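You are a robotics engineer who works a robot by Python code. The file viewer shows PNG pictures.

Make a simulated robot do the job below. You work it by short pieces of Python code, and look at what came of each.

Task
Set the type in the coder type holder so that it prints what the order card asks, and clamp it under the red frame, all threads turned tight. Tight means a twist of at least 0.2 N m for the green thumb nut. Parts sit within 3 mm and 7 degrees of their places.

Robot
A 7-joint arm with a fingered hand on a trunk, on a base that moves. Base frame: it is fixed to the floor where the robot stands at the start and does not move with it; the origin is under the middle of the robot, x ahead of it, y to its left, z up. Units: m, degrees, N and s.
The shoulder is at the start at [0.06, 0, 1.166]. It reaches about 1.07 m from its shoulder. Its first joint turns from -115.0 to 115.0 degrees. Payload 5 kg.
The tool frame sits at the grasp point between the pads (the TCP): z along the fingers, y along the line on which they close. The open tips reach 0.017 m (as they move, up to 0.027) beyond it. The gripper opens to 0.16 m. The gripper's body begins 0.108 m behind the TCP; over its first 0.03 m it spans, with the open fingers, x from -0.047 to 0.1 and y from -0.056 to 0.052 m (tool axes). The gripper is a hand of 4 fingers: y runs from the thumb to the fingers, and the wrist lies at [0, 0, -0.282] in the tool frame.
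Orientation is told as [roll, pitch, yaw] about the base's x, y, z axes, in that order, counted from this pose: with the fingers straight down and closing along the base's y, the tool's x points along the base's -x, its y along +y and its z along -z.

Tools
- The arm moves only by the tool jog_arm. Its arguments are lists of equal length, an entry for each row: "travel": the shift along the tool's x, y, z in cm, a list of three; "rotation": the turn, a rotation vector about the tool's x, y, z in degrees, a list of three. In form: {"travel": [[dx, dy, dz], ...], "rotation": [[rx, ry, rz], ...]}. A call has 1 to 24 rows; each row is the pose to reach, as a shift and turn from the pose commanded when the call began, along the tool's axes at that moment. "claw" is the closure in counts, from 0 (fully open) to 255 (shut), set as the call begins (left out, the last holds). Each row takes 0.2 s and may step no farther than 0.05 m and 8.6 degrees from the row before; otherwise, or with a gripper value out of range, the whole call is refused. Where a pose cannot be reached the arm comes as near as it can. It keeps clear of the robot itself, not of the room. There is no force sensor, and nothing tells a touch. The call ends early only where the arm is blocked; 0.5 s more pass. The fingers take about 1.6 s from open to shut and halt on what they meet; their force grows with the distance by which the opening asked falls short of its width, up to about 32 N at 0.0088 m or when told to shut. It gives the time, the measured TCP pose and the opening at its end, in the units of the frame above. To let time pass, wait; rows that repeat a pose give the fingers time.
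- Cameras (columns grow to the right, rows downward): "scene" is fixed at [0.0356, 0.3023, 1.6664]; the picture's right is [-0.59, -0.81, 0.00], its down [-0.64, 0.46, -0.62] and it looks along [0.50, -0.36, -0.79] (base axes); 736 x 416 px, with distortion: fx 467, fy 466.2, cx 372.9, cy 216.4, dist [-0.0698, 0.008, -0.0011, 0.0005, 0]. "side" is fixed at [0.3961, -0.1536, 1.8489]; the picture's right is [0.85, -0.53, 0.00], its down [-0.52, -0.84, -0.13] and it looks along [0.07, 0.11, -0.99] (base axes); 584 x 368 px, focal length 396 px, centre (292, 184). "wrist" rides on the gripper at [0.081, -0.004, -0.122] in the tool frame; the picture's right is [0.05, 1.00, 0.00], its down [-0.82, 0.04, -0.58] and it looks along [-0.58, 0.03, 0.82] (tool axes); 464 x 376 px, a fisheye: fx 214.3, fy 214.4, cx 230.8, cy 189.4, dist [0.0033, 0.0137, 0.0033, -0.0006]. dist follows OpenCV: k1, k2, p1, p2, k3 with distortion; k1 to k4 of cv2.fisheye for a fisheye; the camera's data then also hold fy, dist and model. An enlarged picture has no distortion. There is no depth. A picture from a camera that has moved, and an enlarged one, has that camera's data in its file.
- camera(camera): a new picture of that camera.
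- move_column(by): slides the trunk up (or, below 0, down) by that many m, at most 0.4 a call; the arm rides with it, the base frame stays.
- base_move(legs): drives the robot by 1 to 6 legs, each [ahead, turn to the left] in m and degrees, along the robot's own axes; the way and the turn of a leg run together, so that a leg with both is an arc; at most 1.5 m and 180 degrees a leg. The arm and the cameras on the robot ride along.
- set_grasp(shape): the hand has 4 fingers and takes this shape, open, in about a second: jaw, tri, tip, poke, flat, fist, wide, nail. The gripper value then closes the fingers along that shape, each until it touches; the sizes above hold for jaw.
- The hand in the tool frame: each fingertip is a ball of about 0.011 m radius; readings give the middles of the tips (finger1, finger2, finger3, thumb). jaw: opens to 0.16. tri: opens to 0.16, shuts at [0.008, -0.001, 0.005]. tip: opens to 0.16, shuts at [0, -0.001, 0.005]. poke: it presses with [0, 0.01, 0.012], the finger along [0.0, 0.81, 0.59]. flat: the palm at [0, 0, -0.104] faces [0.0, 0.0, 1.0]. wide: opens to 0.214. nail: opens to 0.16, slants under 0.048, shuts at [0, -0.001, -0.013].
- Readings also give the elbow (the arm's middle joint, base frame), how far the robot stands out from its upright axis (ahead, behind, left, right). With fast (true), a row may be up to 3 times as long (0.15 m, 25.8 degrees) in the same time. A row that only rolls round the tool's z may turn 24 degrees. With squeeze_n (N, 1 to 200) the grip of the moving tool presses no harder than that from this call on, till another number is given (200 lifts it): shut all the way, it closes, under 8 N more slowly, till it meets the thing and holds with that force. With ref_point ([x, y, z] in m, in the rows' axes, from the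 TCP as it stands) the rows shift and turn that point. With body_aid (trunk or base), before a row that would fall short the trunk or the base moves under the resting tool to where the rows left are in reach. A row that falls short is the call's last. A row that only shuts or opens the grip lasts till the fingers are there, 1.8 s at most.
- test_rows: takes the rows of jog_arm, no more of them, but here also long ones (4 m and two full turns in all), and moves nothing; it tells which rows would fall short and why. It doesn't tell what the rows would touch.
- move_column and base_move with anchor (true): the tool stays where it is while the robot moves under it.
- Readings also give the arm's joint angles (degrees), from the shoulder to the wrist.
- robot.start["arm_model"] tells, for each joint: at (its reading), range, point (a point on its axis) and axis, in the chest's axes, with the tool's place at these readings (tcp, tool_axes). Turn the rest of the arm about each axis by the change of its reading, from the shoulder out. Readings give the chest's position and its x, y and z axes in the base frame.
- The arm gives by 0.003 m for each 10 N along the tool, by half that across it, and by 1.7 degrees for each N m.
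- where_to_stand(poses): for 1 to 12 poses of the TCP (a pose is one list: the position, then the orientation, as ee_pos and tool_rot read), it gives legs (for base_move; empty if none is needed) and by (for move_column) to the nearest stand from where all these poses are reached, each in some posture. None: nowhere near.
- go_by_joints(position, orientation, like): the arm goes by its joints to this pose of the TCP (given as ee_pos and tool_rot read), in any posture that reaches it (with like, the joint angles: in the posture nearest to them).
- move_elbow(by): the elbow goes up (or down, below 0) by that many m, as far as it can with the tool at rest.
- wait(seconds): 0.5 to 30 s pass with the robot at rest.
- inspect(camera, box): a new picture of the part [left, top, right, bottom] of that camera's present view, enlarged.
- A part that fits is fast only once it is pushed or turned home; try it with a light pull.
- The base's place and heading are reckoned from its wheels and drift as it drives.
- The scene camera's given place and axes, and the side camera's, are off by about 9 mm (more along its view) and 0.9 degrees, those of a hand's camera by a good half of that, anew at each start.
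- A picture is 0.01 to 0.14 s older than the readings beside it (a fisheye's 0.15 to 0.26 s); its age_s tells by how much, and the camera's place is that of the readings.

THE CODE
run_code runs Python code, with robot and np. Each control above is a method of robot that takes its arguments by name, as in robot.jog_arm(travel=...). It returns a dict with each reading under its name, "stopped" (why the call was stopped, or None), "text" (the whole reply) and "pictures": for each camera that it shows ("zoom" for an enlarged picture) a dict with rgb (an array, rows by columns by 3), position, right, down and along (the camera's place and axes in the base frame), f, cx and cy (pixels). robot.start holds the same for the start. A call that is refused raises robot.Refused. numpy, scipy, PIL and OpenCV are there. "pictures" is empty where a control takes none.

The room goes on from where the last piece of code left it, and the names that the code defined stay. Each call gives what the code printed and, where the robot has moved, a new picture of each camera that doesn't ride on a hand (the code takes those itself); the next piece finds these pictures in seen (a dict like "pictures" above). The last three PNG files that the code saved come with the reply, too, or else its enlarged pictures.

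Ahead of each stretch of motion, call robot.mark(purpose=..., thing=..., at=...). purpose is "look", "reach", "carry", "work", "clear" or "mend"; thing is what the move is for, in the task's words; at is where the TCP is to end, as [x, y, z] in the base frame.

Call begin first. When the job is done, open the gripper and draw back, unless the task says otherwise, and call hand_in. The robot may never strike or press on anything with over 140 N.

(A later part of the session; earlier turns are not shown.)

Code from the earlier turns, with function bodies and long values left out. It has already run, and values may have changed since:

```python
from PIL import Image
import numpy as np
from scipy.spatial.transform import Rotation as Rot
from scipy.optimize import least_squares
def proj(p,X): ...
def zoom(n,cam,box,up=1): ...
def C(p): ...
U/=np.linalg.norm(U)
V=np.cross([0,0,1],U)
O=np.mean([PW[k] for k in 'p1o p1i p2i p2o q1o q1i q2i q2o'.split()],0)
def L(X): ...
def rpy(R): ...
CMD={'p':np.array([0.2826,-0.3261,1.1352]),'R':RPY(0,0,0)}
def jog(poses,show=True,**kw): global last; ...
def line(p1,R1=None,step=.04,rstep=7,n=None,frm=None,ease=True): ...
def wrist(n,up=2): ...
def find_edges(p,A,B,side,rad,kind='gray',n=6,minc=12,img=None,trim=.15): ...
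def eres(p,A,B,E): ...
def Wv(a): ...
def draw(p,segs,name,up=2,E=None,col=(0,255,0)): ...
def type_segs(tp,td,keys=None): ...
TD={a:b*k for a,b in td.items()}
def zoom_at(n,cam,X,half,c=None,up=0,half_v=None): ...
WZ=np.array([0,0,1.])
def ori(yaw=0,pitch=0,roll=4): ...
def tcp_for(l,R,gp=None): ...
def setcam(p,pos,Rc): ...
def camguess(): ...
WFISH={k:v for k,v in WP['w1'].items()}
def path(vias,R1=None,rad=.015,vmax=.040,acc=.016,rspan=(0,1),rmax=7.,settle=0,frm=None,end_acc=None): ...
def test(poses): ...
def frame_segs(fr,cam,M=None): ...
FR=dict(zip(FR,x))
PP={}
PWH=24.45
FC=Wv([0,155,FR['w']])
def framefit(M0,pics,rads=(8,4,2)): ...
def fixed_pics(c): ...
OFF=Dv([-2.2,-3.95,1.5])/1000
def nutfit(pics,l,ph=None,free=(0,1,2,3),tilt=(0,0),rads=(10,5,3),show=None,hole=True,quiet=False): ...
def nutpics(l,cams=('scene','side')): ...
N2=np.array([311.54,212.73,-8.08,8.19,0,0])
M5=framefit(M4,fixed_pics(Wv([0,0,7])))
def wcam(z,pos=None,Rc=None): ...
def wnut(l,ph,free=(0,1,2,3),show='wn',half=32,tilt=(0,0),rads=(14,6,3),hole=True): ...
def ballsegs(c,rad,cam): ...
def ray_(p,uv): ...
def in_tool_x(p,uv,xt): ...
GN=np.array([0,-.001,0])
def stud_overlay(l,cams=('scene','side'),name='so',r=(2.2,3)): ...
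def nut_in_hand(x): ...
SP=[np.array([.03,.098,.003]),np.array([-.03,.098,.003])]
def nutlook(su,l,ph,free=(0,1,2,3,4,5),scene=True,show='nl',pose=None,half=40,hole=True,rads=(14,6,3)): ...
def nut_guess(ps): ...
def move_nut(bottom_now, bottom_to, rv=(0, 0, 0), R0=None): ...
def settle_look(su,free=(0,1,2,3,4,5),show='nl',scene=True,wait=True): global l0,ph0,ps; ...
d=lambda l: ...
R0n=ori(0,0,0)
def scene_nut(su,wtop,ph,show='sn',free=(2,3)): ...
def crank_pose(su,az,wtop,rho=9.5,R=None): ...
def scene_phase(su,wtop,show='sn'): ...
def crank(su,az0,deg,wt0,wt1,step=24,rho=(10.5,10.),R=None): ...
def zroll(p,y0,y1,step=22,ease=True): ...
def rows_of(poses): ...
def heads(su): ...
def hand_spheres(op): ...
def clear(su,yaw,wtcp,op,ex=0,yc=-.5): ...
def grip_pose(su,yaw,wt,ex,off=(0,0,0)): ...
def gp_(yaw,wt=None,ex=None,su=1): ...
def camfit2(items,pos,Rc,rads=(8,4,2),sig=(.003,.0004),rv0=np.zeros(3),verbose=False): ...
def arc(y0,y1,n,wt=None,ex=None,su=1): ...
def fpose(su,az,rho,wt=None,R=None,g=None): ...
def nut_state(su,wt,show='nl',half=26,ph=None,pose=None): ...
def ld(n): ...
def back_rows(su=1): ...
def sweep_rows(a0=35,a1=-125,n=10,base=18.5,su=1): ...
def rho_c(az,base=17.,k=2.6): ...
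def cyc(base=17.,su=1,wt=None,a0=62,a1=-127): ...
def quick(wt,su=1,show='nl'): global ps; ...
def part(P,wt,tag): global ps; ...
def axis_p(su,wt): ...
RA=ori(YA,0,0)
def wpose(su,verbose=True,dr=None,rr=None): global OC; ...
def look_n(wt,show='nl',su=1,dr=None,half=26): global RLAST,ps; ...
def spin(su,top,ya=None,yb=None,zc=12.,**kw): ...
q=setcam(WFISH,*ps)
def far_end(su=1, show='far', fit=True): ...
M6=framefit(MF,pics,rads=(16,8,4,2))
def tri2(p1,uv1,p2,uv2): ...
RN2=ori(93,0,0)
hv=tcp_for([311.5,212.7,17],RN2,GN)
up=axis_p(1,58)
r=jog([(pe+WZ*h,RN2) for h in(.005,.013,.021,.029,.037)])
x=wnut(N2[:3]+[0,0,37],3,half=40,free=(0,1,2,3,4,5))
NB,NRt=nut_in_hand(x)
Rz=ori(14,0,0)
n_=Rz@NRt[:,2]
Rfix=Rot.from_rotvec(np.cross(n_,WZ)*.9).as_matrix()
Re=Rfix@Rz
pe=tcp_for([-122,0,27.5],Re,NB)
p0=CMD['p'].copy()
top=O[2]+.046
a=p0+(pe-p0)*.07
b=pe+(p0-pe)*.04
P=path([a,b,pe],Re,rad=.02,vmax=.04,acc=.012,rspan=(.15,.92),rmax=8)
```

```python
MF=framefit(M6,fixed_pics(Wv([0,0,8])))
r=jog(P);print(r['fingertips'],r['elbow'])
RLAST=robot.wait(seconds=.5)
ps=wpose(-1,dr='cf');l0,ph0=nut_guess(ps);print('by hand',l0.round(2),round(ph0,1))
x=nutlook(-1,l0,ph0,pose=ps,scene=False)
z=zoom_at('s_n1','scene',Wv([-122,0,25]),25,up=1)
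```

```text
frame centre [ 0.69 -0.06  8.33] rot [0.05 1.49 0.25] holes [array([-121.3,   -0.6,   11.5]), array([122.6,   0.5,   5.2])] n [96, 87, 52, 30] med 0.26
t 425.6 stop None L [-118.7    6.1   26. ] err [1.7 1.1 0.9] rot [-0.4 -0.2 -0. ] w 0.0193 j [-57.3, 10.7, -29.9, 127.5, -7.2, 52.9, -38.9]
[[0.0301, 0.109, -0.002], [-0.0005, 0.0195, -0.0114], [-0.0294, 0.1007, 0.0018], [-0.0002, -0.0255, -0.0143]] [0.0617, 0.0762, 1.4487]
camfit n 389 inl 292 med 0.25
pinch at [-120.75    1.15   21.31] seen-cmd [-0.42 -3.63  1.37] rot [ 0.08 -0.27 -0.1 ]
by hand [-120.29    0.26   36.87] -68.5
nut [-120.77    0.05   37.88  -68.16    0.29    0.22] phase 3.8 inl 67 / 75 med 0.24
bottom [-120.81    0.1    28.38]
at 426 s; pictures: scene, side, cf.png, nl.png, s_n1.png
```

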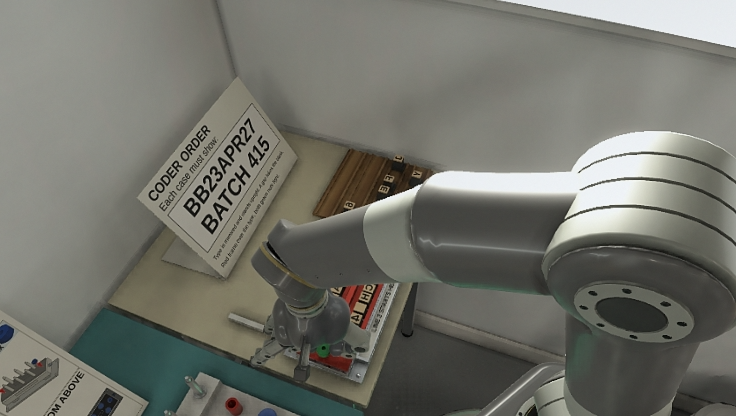

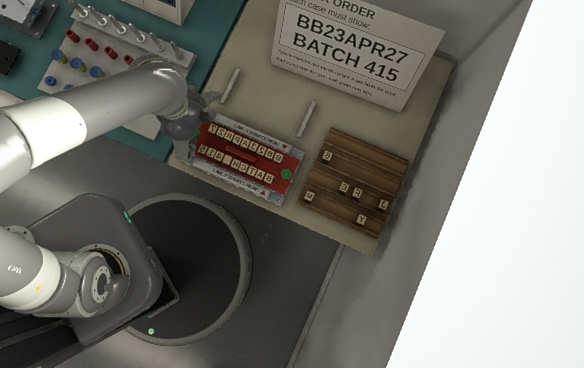

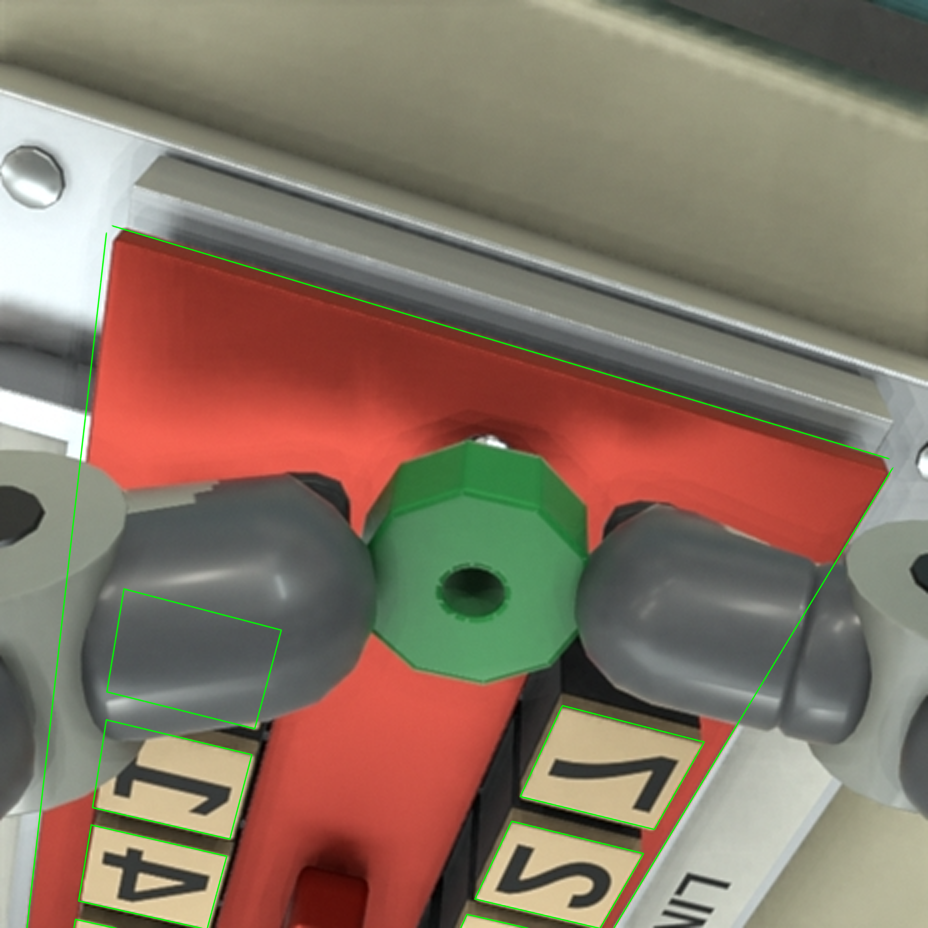

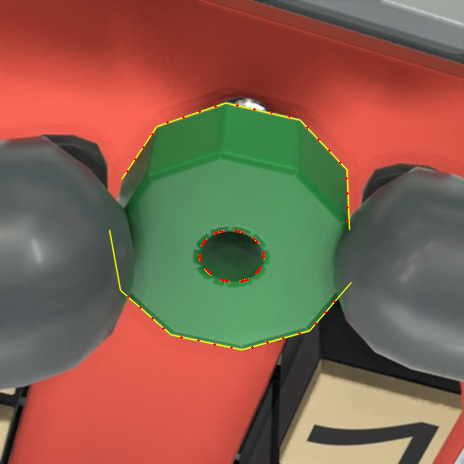

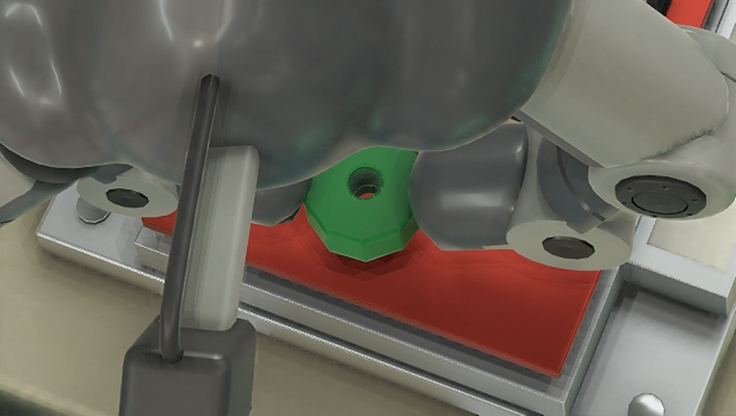

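```python
x2=nutlook(-1,x[:3],x[3],pose=ps,scene=True)
x3=nutfit(nutpics(x[:3],('scene',)),x[:3],x[3],free=(0,1,3),rads=(8,5,3))
```

```text
nut [-121.11   -0.1    38.33  -67.77    0.21    0.63] phase 4.2 inl 66 / 126 med 0.57
bottom [-121.21   -0.06   28.83]
nut [-121.18   -0.32   37.88  -66.76    0.      0.  ] phase 5.2 inl 47 / 57 med 0.25
at 426 s; pictures: nl.png
```

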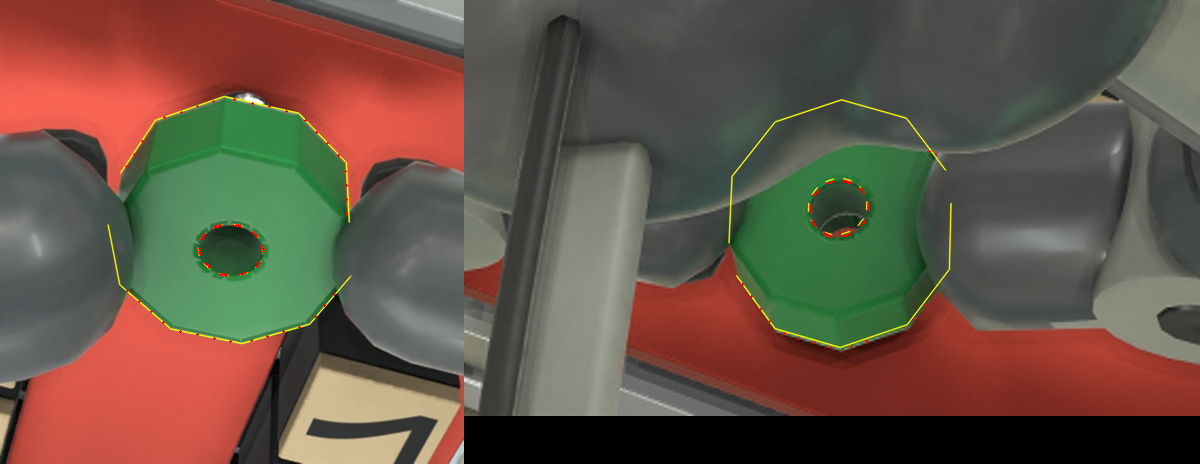

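```python
p0=CMD['p'].copy();Re=CMD['R']
r=jog([(p0+d(q_),Re) for q_ in([-1,.15,-1],[-1.25,.2,-2.6],[-1.25,.2,-4],[-1.25,.2,-5.2])])
def held_look(su):
    global RLAST,ps
    RLAST=robot.wait(seconds=.5);ps=wpose(su);l0,ph0=nut_guess(ps);print('by hand',l0.round(2),round(ph0,1))
    x=nutlook(su,l0,ph0,pose=ps,scene=False)
    x3=nutfit(nutpics(l0,('scene',)),l0,x[3],free=(0,1,3),rads=(8,5,3));return x
x=held_look(-1)
```

```text
t 427.2 stop None L [-121.9    4.4   21.3] err [-0.3 -0.8  1.4] rot [-0.3  0.1  0.2] w 0.0192 j [-57.1, 11.4, -29.6, 127.7, -6.2, 51.9, -38.9]
camfit n 402 inl 304 med 0.26
pinch at [-122.23    1.9    15.58] seen-cmd [-0.65 -3.08  0.84] rot [ 0.08 -0.27 -0.1 ]
by hand [-121.78    1.02   31.14] -68.5
nut [-122.21    0.75   32.16  -68.1     0.9    -1.12] phase 3.9 inl 70 / 75 med 0.27
bottom [-122.03    0.9    22.67]
nut [-122.26    0.66   31.14  -67.81    0.      0.  ] phase 4.2 inl 55 / 56 med 0.18
at 428 s; pictures: scene, side, nl.png
```

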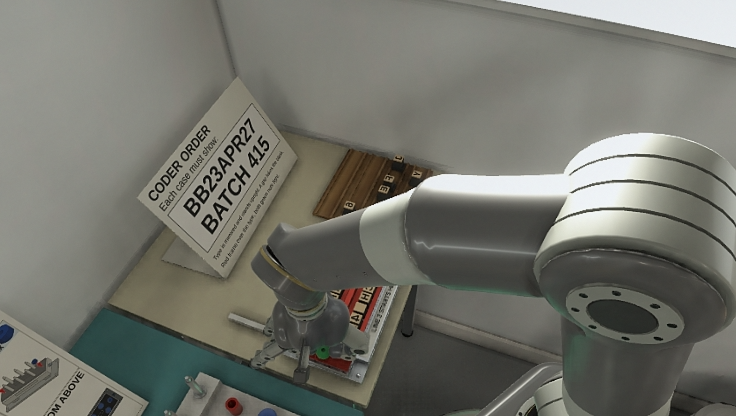

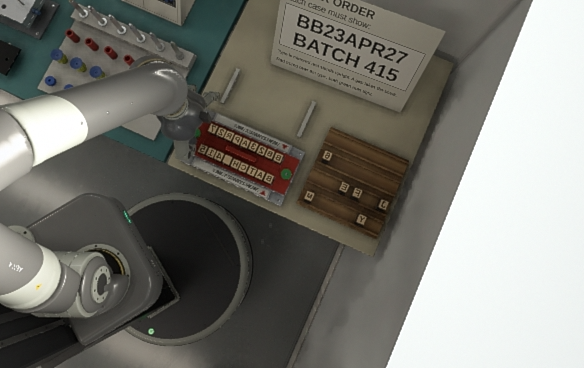

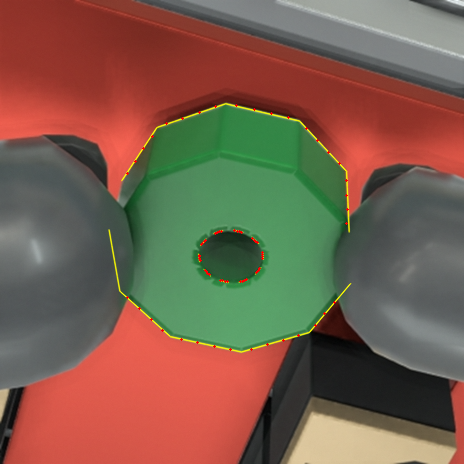

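```python
p0=CMD['p'].copy()
r=jog([(p0+d(q_),Re) for q_ in([0,-.5,-1.2],[0,-.6,-3],[0,-.6,-5],[0,-.6,-7],[0,-.6,-8.8])])
x=held_look(-1)
assert x[2]<26.5 and r['stopped'] is None
robot.mark(purpose='work',thing='green thumb nut',at=list(CMD['p'].round(4)))
P=[move_nut([-122,0,13],[-122,0,13-.1*i],(0,0,-7*i)) for i in range(1,5)]
r=jog(P)
x=held_look(-1)
z=zoom('w_n2','wrist',[130,90,330,260],up=2)
```

```text
t 428.9 stop None L [-121.1    4.7   14.2] err [0.6 0.  3.1] rot [-0.5 -0.1  0.2] w 0.0192 j [-56.8, 12.2, -29.3, 128.1, -5.3, 50.6, -39.1]
camfit n 396 inl 281 med 0.31
pinch at [-122.01    1.16    8.56] seen-cmd [-0.43 -3.22  2.62] rot [ 0.07 -0.27 -0.07]
by hand [-121.55    0.28   24.12] -68.5
nut [-120.92   -0.     25.35  -62.08    2.95    1.37] phase 9.9 inl 61 / 73 med 0.27
bottom [-121.15    0.49   15.86]
nut [-121.1    -0.01   24.12  -63.33    0.      0.  ] phase 8.7 inl 45 / 50 med 0.32
t 430.8 stop None L [-120.9    5.2   13.3] err [ 0.1 -0.2  2.6] rot [-0.2 -0.1  0.1] w 0.0188 j [-62.3, 13.1, -36.1, 128.3, -1.4, 50.5, -14.9]
camfit n 412 inl 273 med 0.37
pinch at [-122.1     0.46    8.24] seen-cmd [-0.93 -4.7   2.7 ] rot [ 0.08 -0.26  0.25]
by hand [-122.1    -0.57   23.8 ] -96.2
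nut [-121.41   -0.85   25.6   -87.52    2.08   -1.28] phase 20.5 inl 64 / 73 med 0.26
bottom [-121.19   -0.5    16.11]
nut [-121.52    0.17   23.8   -87.97    0.      0.  ] phase 20.0 inl 10 / 10 med 0.05
at 431 s; pictures: scene, side, nl.png, w_n2.png
```

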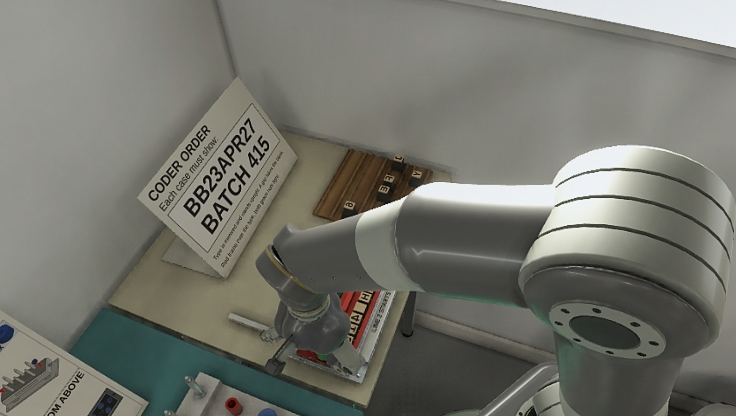

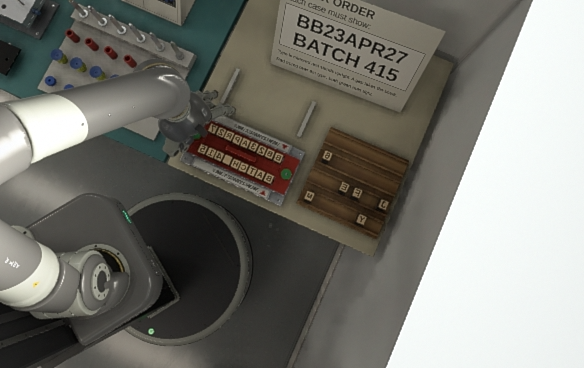

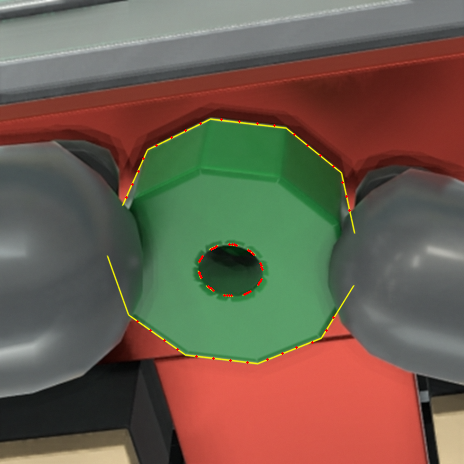

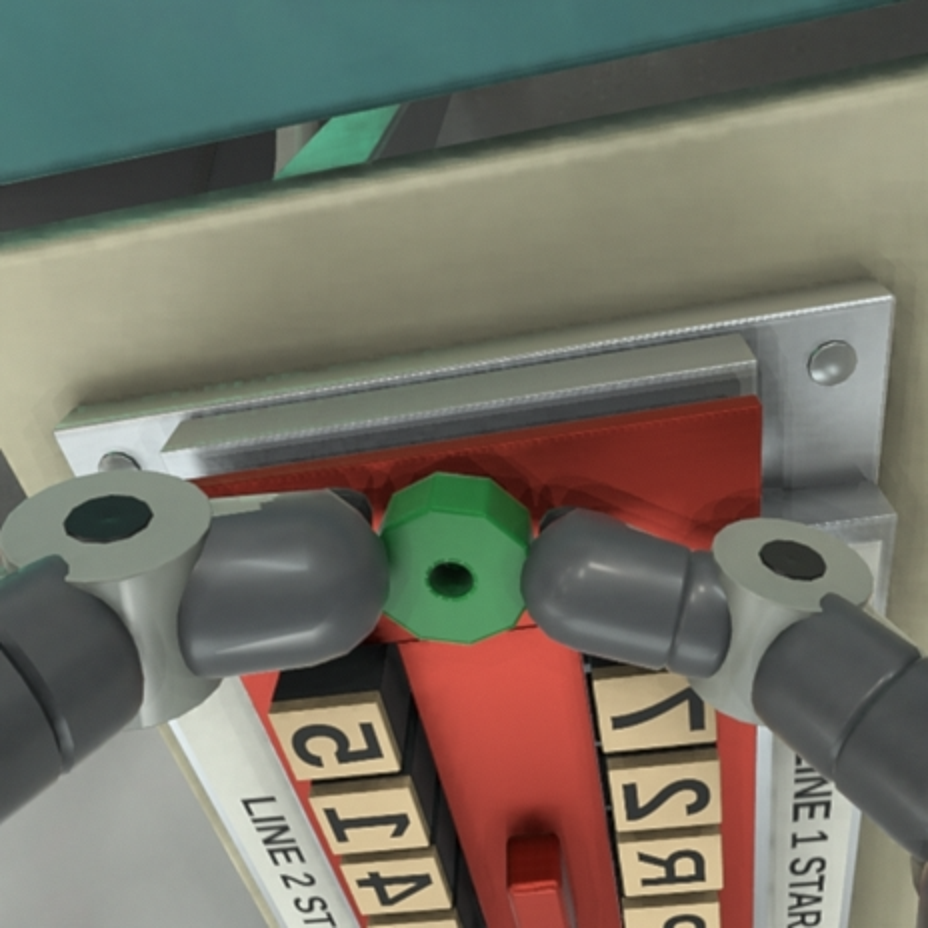

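```python
OC=np.array([1.,0,-1.2]);WG=25.6
Rm=ori(-14,0,0);up=tcp_for([-122,0,58],Rm,np.zeros(3));p0=CMD['p'].copy()
P1=[(p0,CMD['R'])]*2+path([p0+WZ*.015,up],Rm,rad=.01,vmax=.02,acc=.008,rspan=(.3,1))
hv,Rh=gp_(-215,44)
pts=path([hv+(up-hv)*.15+WZ*.01,hv],Rm,rad=.02,vmax=.026,acc=.01,frm=(up,Rm))
n=len(pts);t=np.arange(1,n+1)/n;t=.5*t+.5*(3*t*t-2*t**3)
P2=[(p,ori(-14-201*a,0,0)) for (p,_),a in zip(pts,t)];print(n,np.diff(np.r_[0,t]).max()*201)
print(test(P1+P2[:6]),test([P1[-1]]+P2))
robot.mark(purpose='clear',thing='green thumb nut',at=list(up.round(4)))
r=jog(P1,claw=196,squeeze_n=12);print(r['fingertips'])
robot.mark(purpose='mend',thing='green thumb nut',at=list(gp_(-215)[0].round(4)))
r=robot.set_grasp(shape='tip')
r=jog(P2,claw=212,fast=True);print(r['fingertips'],r['elbow'])
s=look_n(19.8)
far_end()
```

```text
14 17.8731778425656
every row is in reach would fall short: row 13 (row 13: joint 7 at its end (1 is at the shoulder); short by 0.002 m and 7.0 degrees; another posture of the arm reaches the last pose; with body_aid the robot looks for a place from which the rows are in reach)
t 434.0 stop None L [-118.8    5.3   58.1] err [1.  1.4 1.6] rot [-0.3  0.   0. ] w 0.0373 j [-64.4, 6.2, -37.0, 127.3, -9.7, 56.1, -10.5]
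[[0.0299, 0.1219, -0.0122], [-0.0006, 0.0295, -0.0119], [-0.0304, 0.1249, -0.0154], [-0.0001, -0.0311, -0.0134]]
t 438.2 stop None L [133.2  -1.1  43.3] err [0.1 1.1 2. ] rot [ 0.1 -0.1 -0.2] w 0.0276 j [-54.0, 39.8, -74.0, 113.5, 23.8, 73.3, 121.1]
[[0.0302, 0.1177, -0.0089], [-0.001, 0.0231, 0.0065], [-0.0303, 0.1208, -0.011], [-0.0002, -0.0267, 0.0039]] [0.1714, 0.1881, 1.369]
[[0.0298, 0.1212, -0.0111], [0.0002, 0.0238, 0.0057], [-0.0298, 0.1183, -0.009], [-0.0004, -0.0264, 0.0042]]
camfit n 312 inl 225 med 0.28
pinch at [129.77  -5.62  38.78] seen-cmd [-3.39 -3.5   2.68] rot [ 0.06 -0.25 -0.1 ]
true TCP [129.69  -5.7   43.98]
nut top by stud 19.29 (11), by landmarks 20.34, phase 8.3, fit [121.84  -0.15  20.27]
px per mm [[2.63 7.75]]
at 439 s; pictures: scene, side, nl.png, far.png
```

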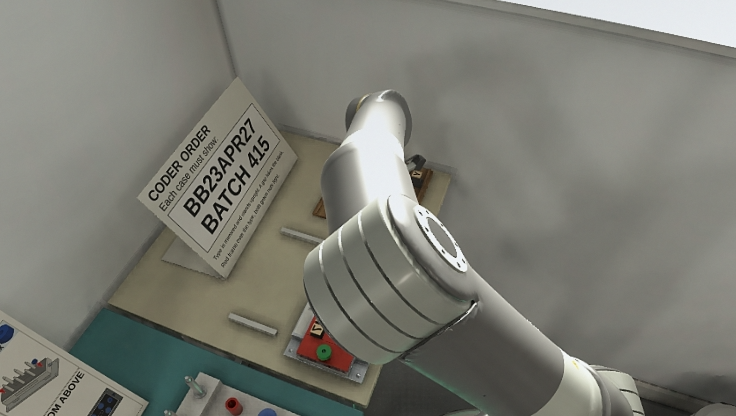

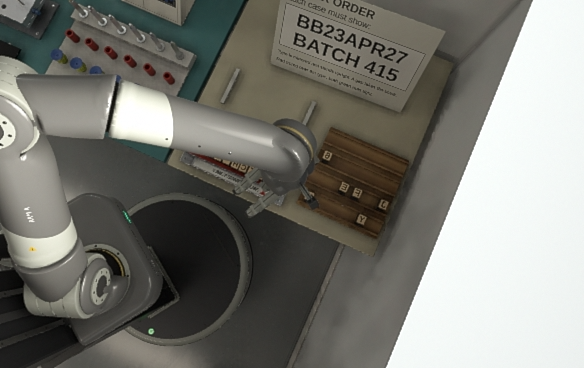

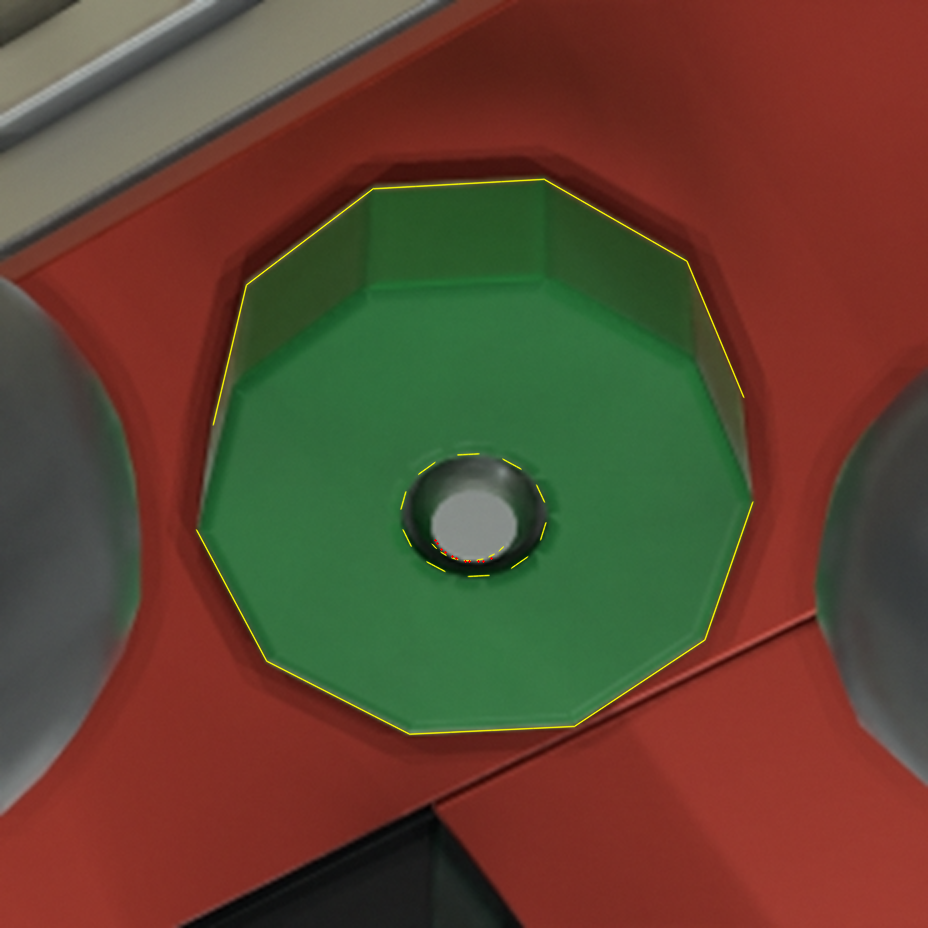

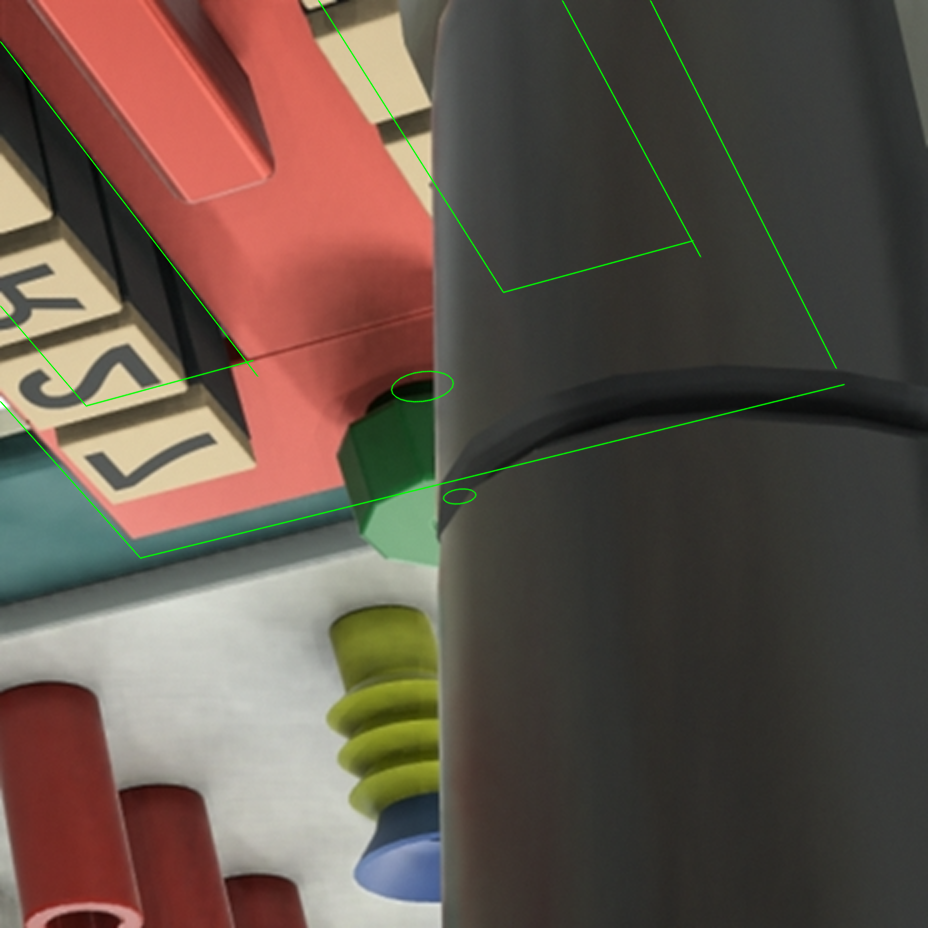

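```python
def far_h(name='fh'):
    global MF
    zs=[zoom_at('fa','scene',Wv([-122,0,8]),42,half_v=24,up=1)]
    p=C(zs[0]);c0=MF[0]@(FC+U*.098)+MF[1]
    def Mx(x):
        R=Rot.from_rotvec(V*x[0]+U*x[3]).as_matrix()@MF[0];return R,c0+d([x[1],x[2],0])-R@(FC+U*.098)
    x=np.zeros(4)
    for rad in(16,8,4,2):
        E=find_edges(p,*frame_segs(FR,p['position'],Mx(x)),rad,'red',n=5,img=zs[0],minc=15)
        x=least_squares(lambda y:np.r_[eres(p,*frame_segs(FR,p['position'],Mx(y))[:2],E)/(.15*rad),y[1]*8,y[3]*300],x,loss='cauchy',x_scale=[.001,.3,.3,.001]).x
    M_=Mx(x);print('frame at the studs',[L(M_[0]@(FC+U*k*.122)+M_[1]).round(1) for k in(-1,1)],len(E));return M_
Mq=far_h()
p2,R2=gp_(-215)
r=jog(line(p2,R2,n=4));print(r['fingertips'])
def stroke(y0,y1,su=1,sq=12,back=True,n=5,wt=None,ex=None,op=212):
    r=jog([gp_(y0,wt,ex,su)]*2+arc(y0,y1,n,wt,ex,su),claw=255,squeeze_n=sq,fast=True,show=False)
    print(r['clock'],r['stopped'],(L(r['ee_pos'])-L(CMD['p'])).round(1),(np.array(r['tool_rot'])-rpy(CMD['R'])).round(1),r['fingertips'][1],r['fingertips'][3])
    if back and not r['stopped']: r=jog([gp_(y1,wt,ex,su)]*2+arc(y1,y0,n-1,wt,ex,su),claw=op,fast=True,show=False)
    return r
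r=stroke(-215,-145);assert not r['stopped']
r=stroke(-215,-145);assert not r['stopped']
s=look_n(20.5);Mq=far_h()
```

```text
frame at the studs [array([-121.1,    0.3,    9.3]), array([122.9,   1.3,   5.4])] 43
t 439.9 stop None L [133.2  -1.   23.2] err [0.1 1.2 0.3] rot [ 0.1 -0.1  0. ] w 0.028 j [-52.8, 41.3, -72.0, 114.2, 26.6, 71.2, 120.3]
[[0.0302, 0.1248, -0.0144], [0.0002, 0.0238, 0.0057], [-0.0302, 0.124, -0.0157], [-0.0004, -0.0264, 0.0042]]
442.4 None [1.1 1.8 1.8] [ 0.1  0.1 -0.2] [0.0003, 0.0154, 0.005] [-0.0007, -0.0189, 0.0032]
447.4 None [2.4 2.  1.9] [ 0.2  0.4 -0.3] [-0.0002, 0.0132, 0.0049] [-0.0006, -0.0172, 0.0027]
[[0.0301, 0.125, -0.015], [0.0003, 0.0245, 0.0055], [-0.03, 0.1232, -0.0125], [0.0, -0.0254, 0.0039]]
camfit n 279 inl 184 med 0.39
pinch at [130.62  -4.61  20.15] seen-cmd [-2.55 -2.5   2.45] rot [ 0.08 -0.25  0.22]
true TCP [130.54  -4.7   25.35]
nut top by stud 19.86 (6), by landmarks 20.73, phase 6.2, fit [122.13   0.31  20.64]
frame at the studs [array([-120.3,    1.8,    3.3]), array([123.7,   2.9,   6.1])] 41
at 450 s; pictures: scene, side, nl.png, fa.png
```

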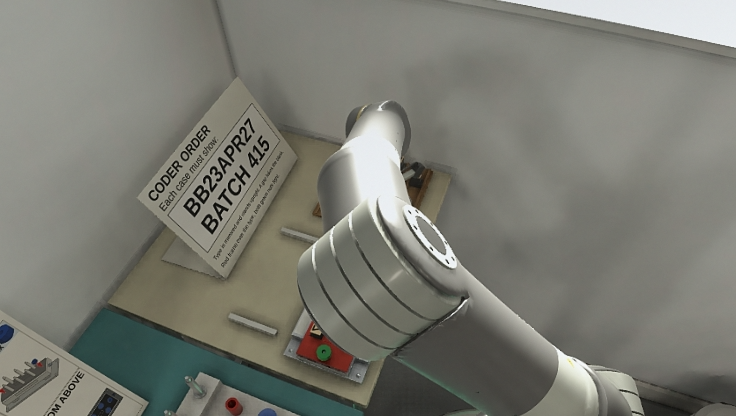

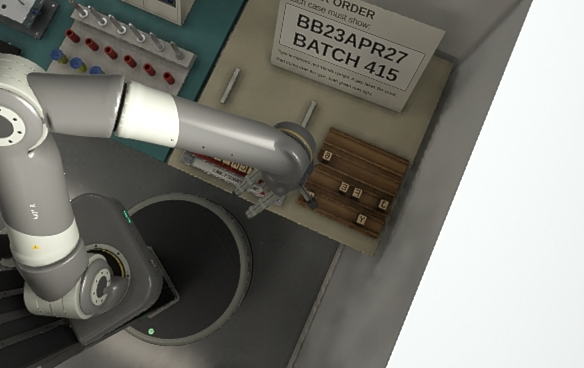

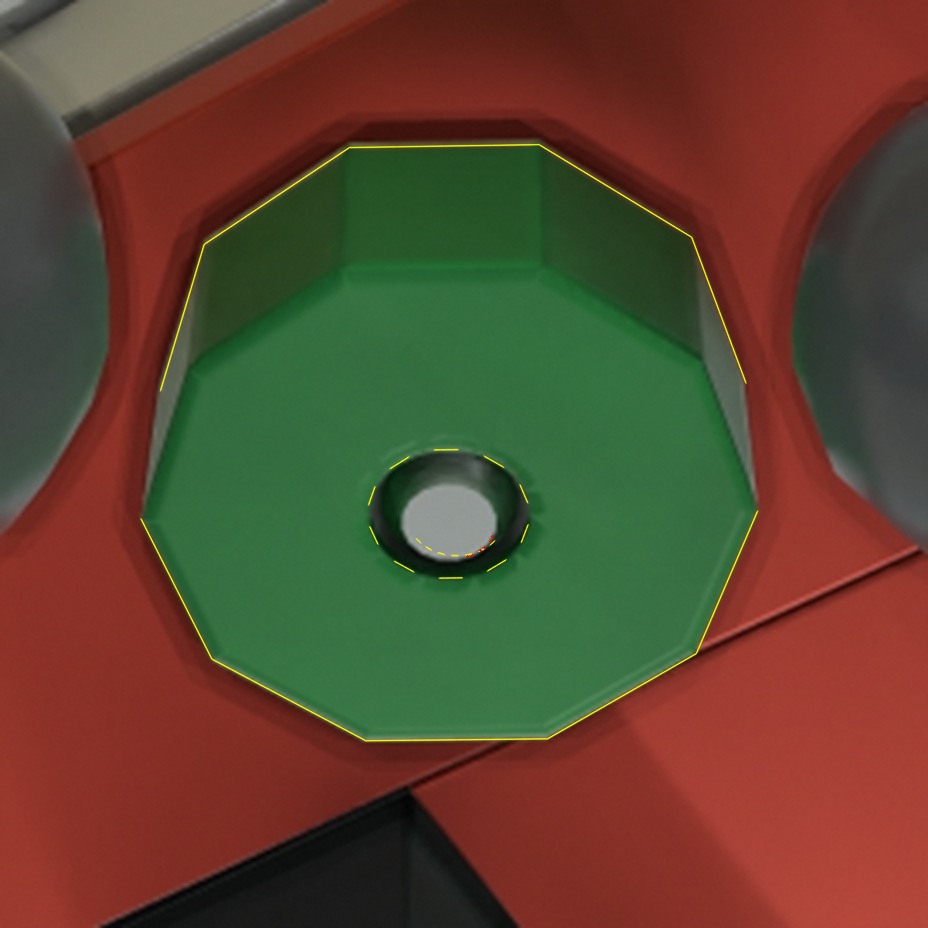

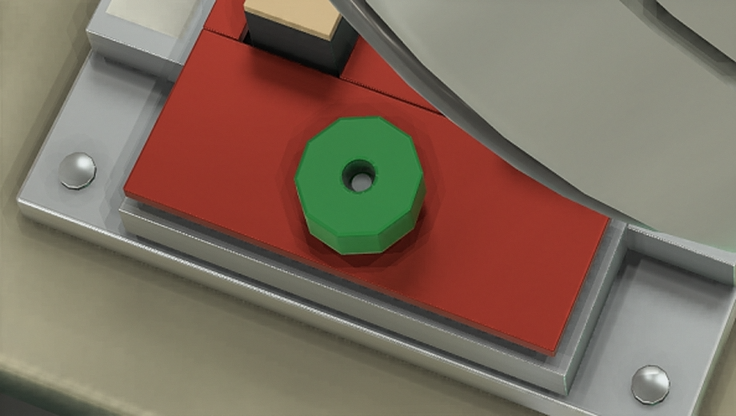

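```python
def far_fit(su=1,show='far'):
    pos,Rc=ps;q=setcam(WFISH,pos,Rc);z=zoom_at('far','wrist',Wv([-su*105,0,12]),38,c=q)
    keys=[k for k in PP if (k[1]>=5 if su>0 else k[1]<=3)]
    ts=lambda c:type_segs(PP,dict(TD,w=PWH),keys)
    # aim the camera by the far type tops
    xr=np.zeros(3)
    for rad in(10,5,3):
        p=setcam(z,pos,Rot.from_rotvec(xr).as_matrix()@Rc);A,B,S=ts(0);E=find_edges(p,A,B,S,rad,'gray',n=5,img=z,minc=14)
        xr=least_squares(lambda y:np.r_[eres(setcam(z,pos,Rot.from_rotvec(y).as_matrix()@Rc),A,B,E)/(.15*rad),y*200],xr,loss='cauchy',x_scale=.001).x
    p=setcam(z,pos,Rot.from_rotvec(xr).as_matrix()@Rc)
    draw(p,[frame_segs(FR,pos,M5)[:2],ts(0)[:2]],show,up=2)
    print('px per mm up',((proj(p,Wv([-su*137,0,16]))-proj(p,Wv([-su*137,0,6])))*2/10).round(2),'along',((proj(p,Wv([-su*147,0,6]))-proj(p,Wv([-su*137,0,6])))*2/10).round(2))
far_fit()
```

```text
px per mm up [[2.21 6.18]] along [[1.6  2.16]]
at 450 s; pictures: far.png
```

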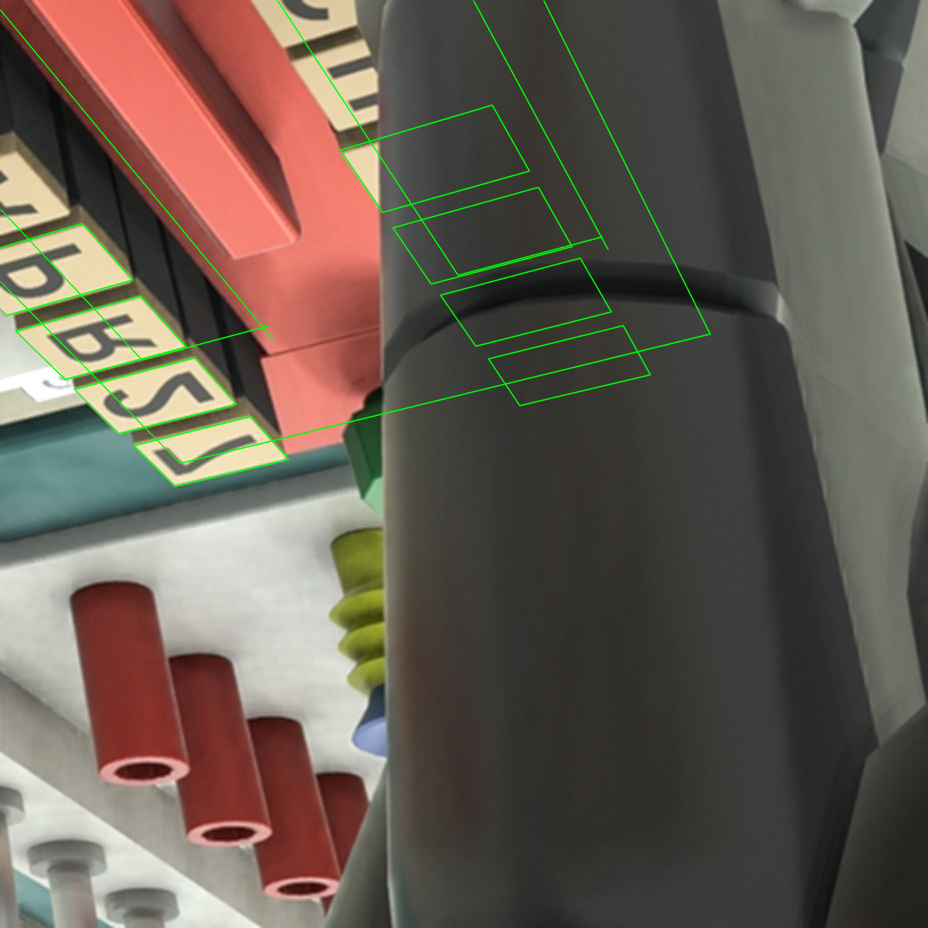

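```python
def frame_all(su=1,M0=None,wrist_=True,show='fall'):
    pics=fixed_pics(Wv([0,0,7]))
    if wrist_:
        pos,Rc=ps;q=setcam(WFISH,pos,Rc);z=zoom_at('far','wrist',Wv([-su*105,0,12]),38,c=q)
        keys=[k for k in PP if (k[1]>=5 if su>0 else k[1]<=3)];A,B,S=type_segs(PP,dict(TD,w=PWH),keys);xr=np.zeros(3)
        for rad in(10,5,3):
            E=find_edges(setcam(z,pos,Rot.from_rotvec(xr).as_matrix()@Rc),A,B,S,rad,'gray',n=5,img=z,minc=14)
            xr=least_squares(lambda y:np.r_[eres(setcam(z,pos,Rot.from_rotvec(y).as_matrix()@Rc),A,B,E)/(.15*rad),y*200],xr,loss='cauchy',x_scale=.001).x
        pics.append((setcam(z,pos,Rot.from_rotvec(xr).as_matrix()@Rc),z))
    M_=framefit(M0 or M5,pics,rads=(16,8,4,2))
    ims=[draw(dict(p,rgb=z['rgb']),[frame_segs(FR,p['position'],M_)[:2]],None,up=1) for p,z in (pics[0],pics[2],pics[-1])]
    h=max(i.shape[0] for i in ims);Image.fromarray(np.concatenate([np.pad(i,((0,h-i.shape[0]),(0,0),(0,0))) for i in ims],1)).save(show+'.png')
    return M_
Mq=frame_all()
Mq=frame_all(M0=MF,show='fall2')
```

```text
frame centre [-0.01  0.06  7.24] rot [ 0.44  0.61 -0.17] holes [array([-122. ,    0.4,    8.5]), array([122. ,  -0.3,   5.9])] n [35, 0, 35, 20, 22] med 0.13
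frame centre [-0.01  0.07  7.22] rot [ 0.46  0.61 -0.16] holes [array([-122. ,    0.4,    8.5]), array([122. ,  -0.3,   5.9])] n [35, 0, 35, 20, 23] med 0.12
at 450 s; pictures: fall.png, fall2.png
```

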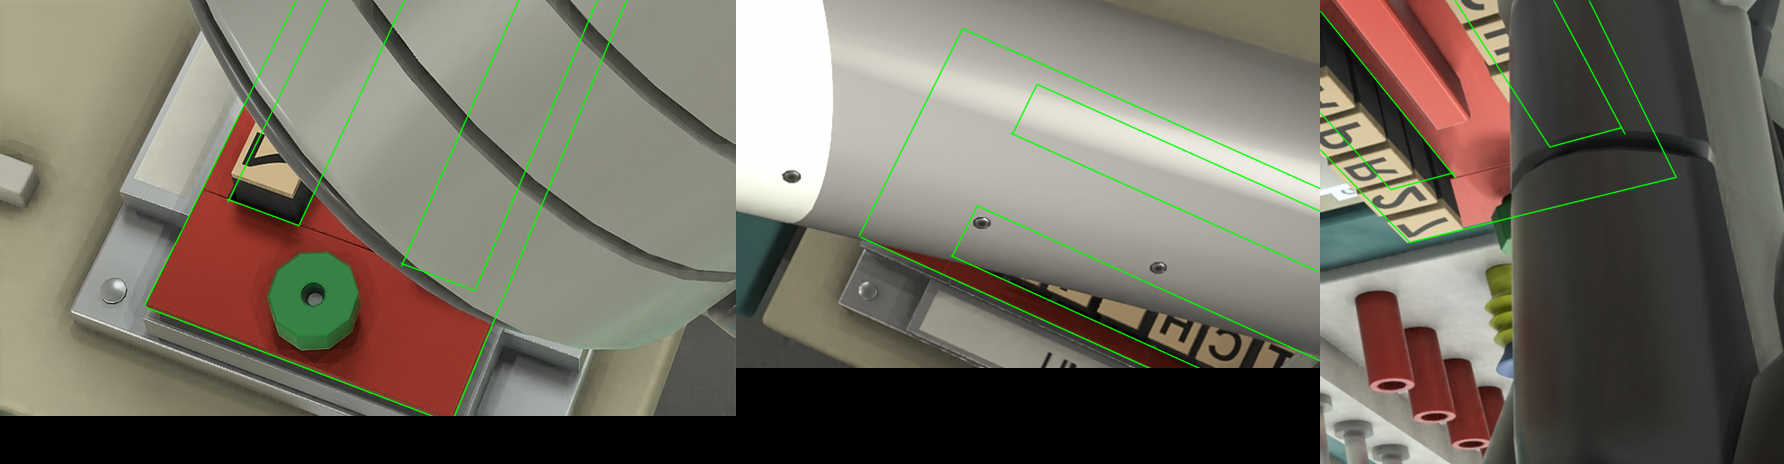

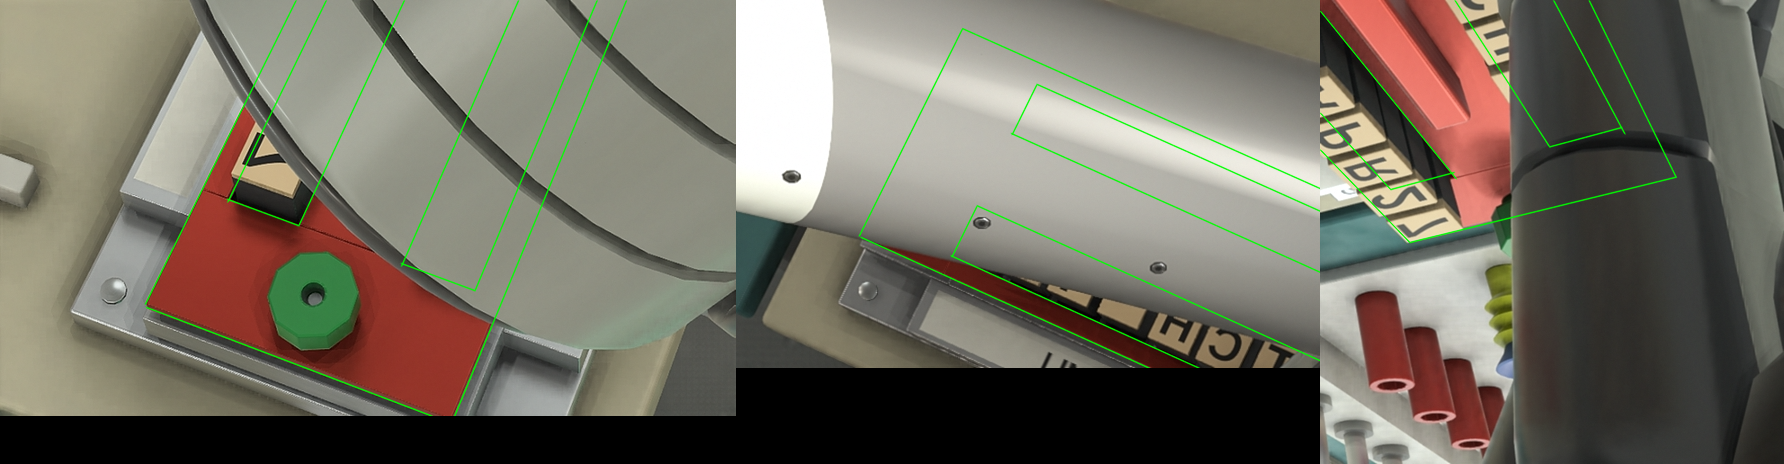

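```python
r=stroke(-215,-143,back=False);assert not r['stopped']
pu,Ru=gp_(-143,46)
r=jog([gp_(-143)]*2+line(pu,Ru,n=3,frm=gp_(-143)),claw=212);print(r['fingertips'])
s=look_n(20.8)
Mq=frame_all(M0=Mq)
N2s=nutfit(nutpics([-122,0,24.3],('scene',)),[-122,0,24.3],None,free=(2,3),show='sn',rads=(8,5,3))
```

```text
452.8 None [1.3 2.7 0.1] [0.1 0.  0.3] [0.0003, 0.0138, 0.0053] [0.0006, -0.0177, 0.0036]
t 455.1 stop None L [133.6  10.3  44. ] err [0.1 0.7 0.7] rot [ 0.2  0.  -0.1] w 0.0289 j [-42.3, 27.6, -54.2, 111.5, 9.8, 64.1, 66.9]
[[0.0299, 0.1235, -0.0147], [-0.0006, 0.0239, 0.0064], [-0.0301, 0.1239, -0.015], [-0.0005, -0.0268, 0.0042]]
[[0.0299, 0.1235, -0.0147], [-0.0006, 0.0239, 0.0064], [-0.0301, 0.1239, -0.015], [-0.0005, -0.0268, 0.0042]]
camfit n 231 inl 199 med 0.22
pinch at [131.09   5.89  40.76] seen-cmd [-2.34 -3.76  2.66] rot [ 0.09 -0.28  0.36]
true TCP [131.12   5.8   45.96]
nut top by stud 19.61 (13), by landmarks 19.56, phase 28.1, fit [122.59   0.93  21.21]
frame centre [0.16 0.29 6.7 ] rot [ 0.01  0.25 -0.32] holes [array([-121.8,    1. ,    7.2]), array([122.2,  -0.4,   6.2])] n [96, 81, 10, 42, 14] med 0.28
nut [-122.      0.     24.88   -3.33    0.      0.  ] phase 32.7 inl 16 / 58 med 1.57
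at 456 s; pictures: scene, side, nl.png, fall.png, sn.png
```

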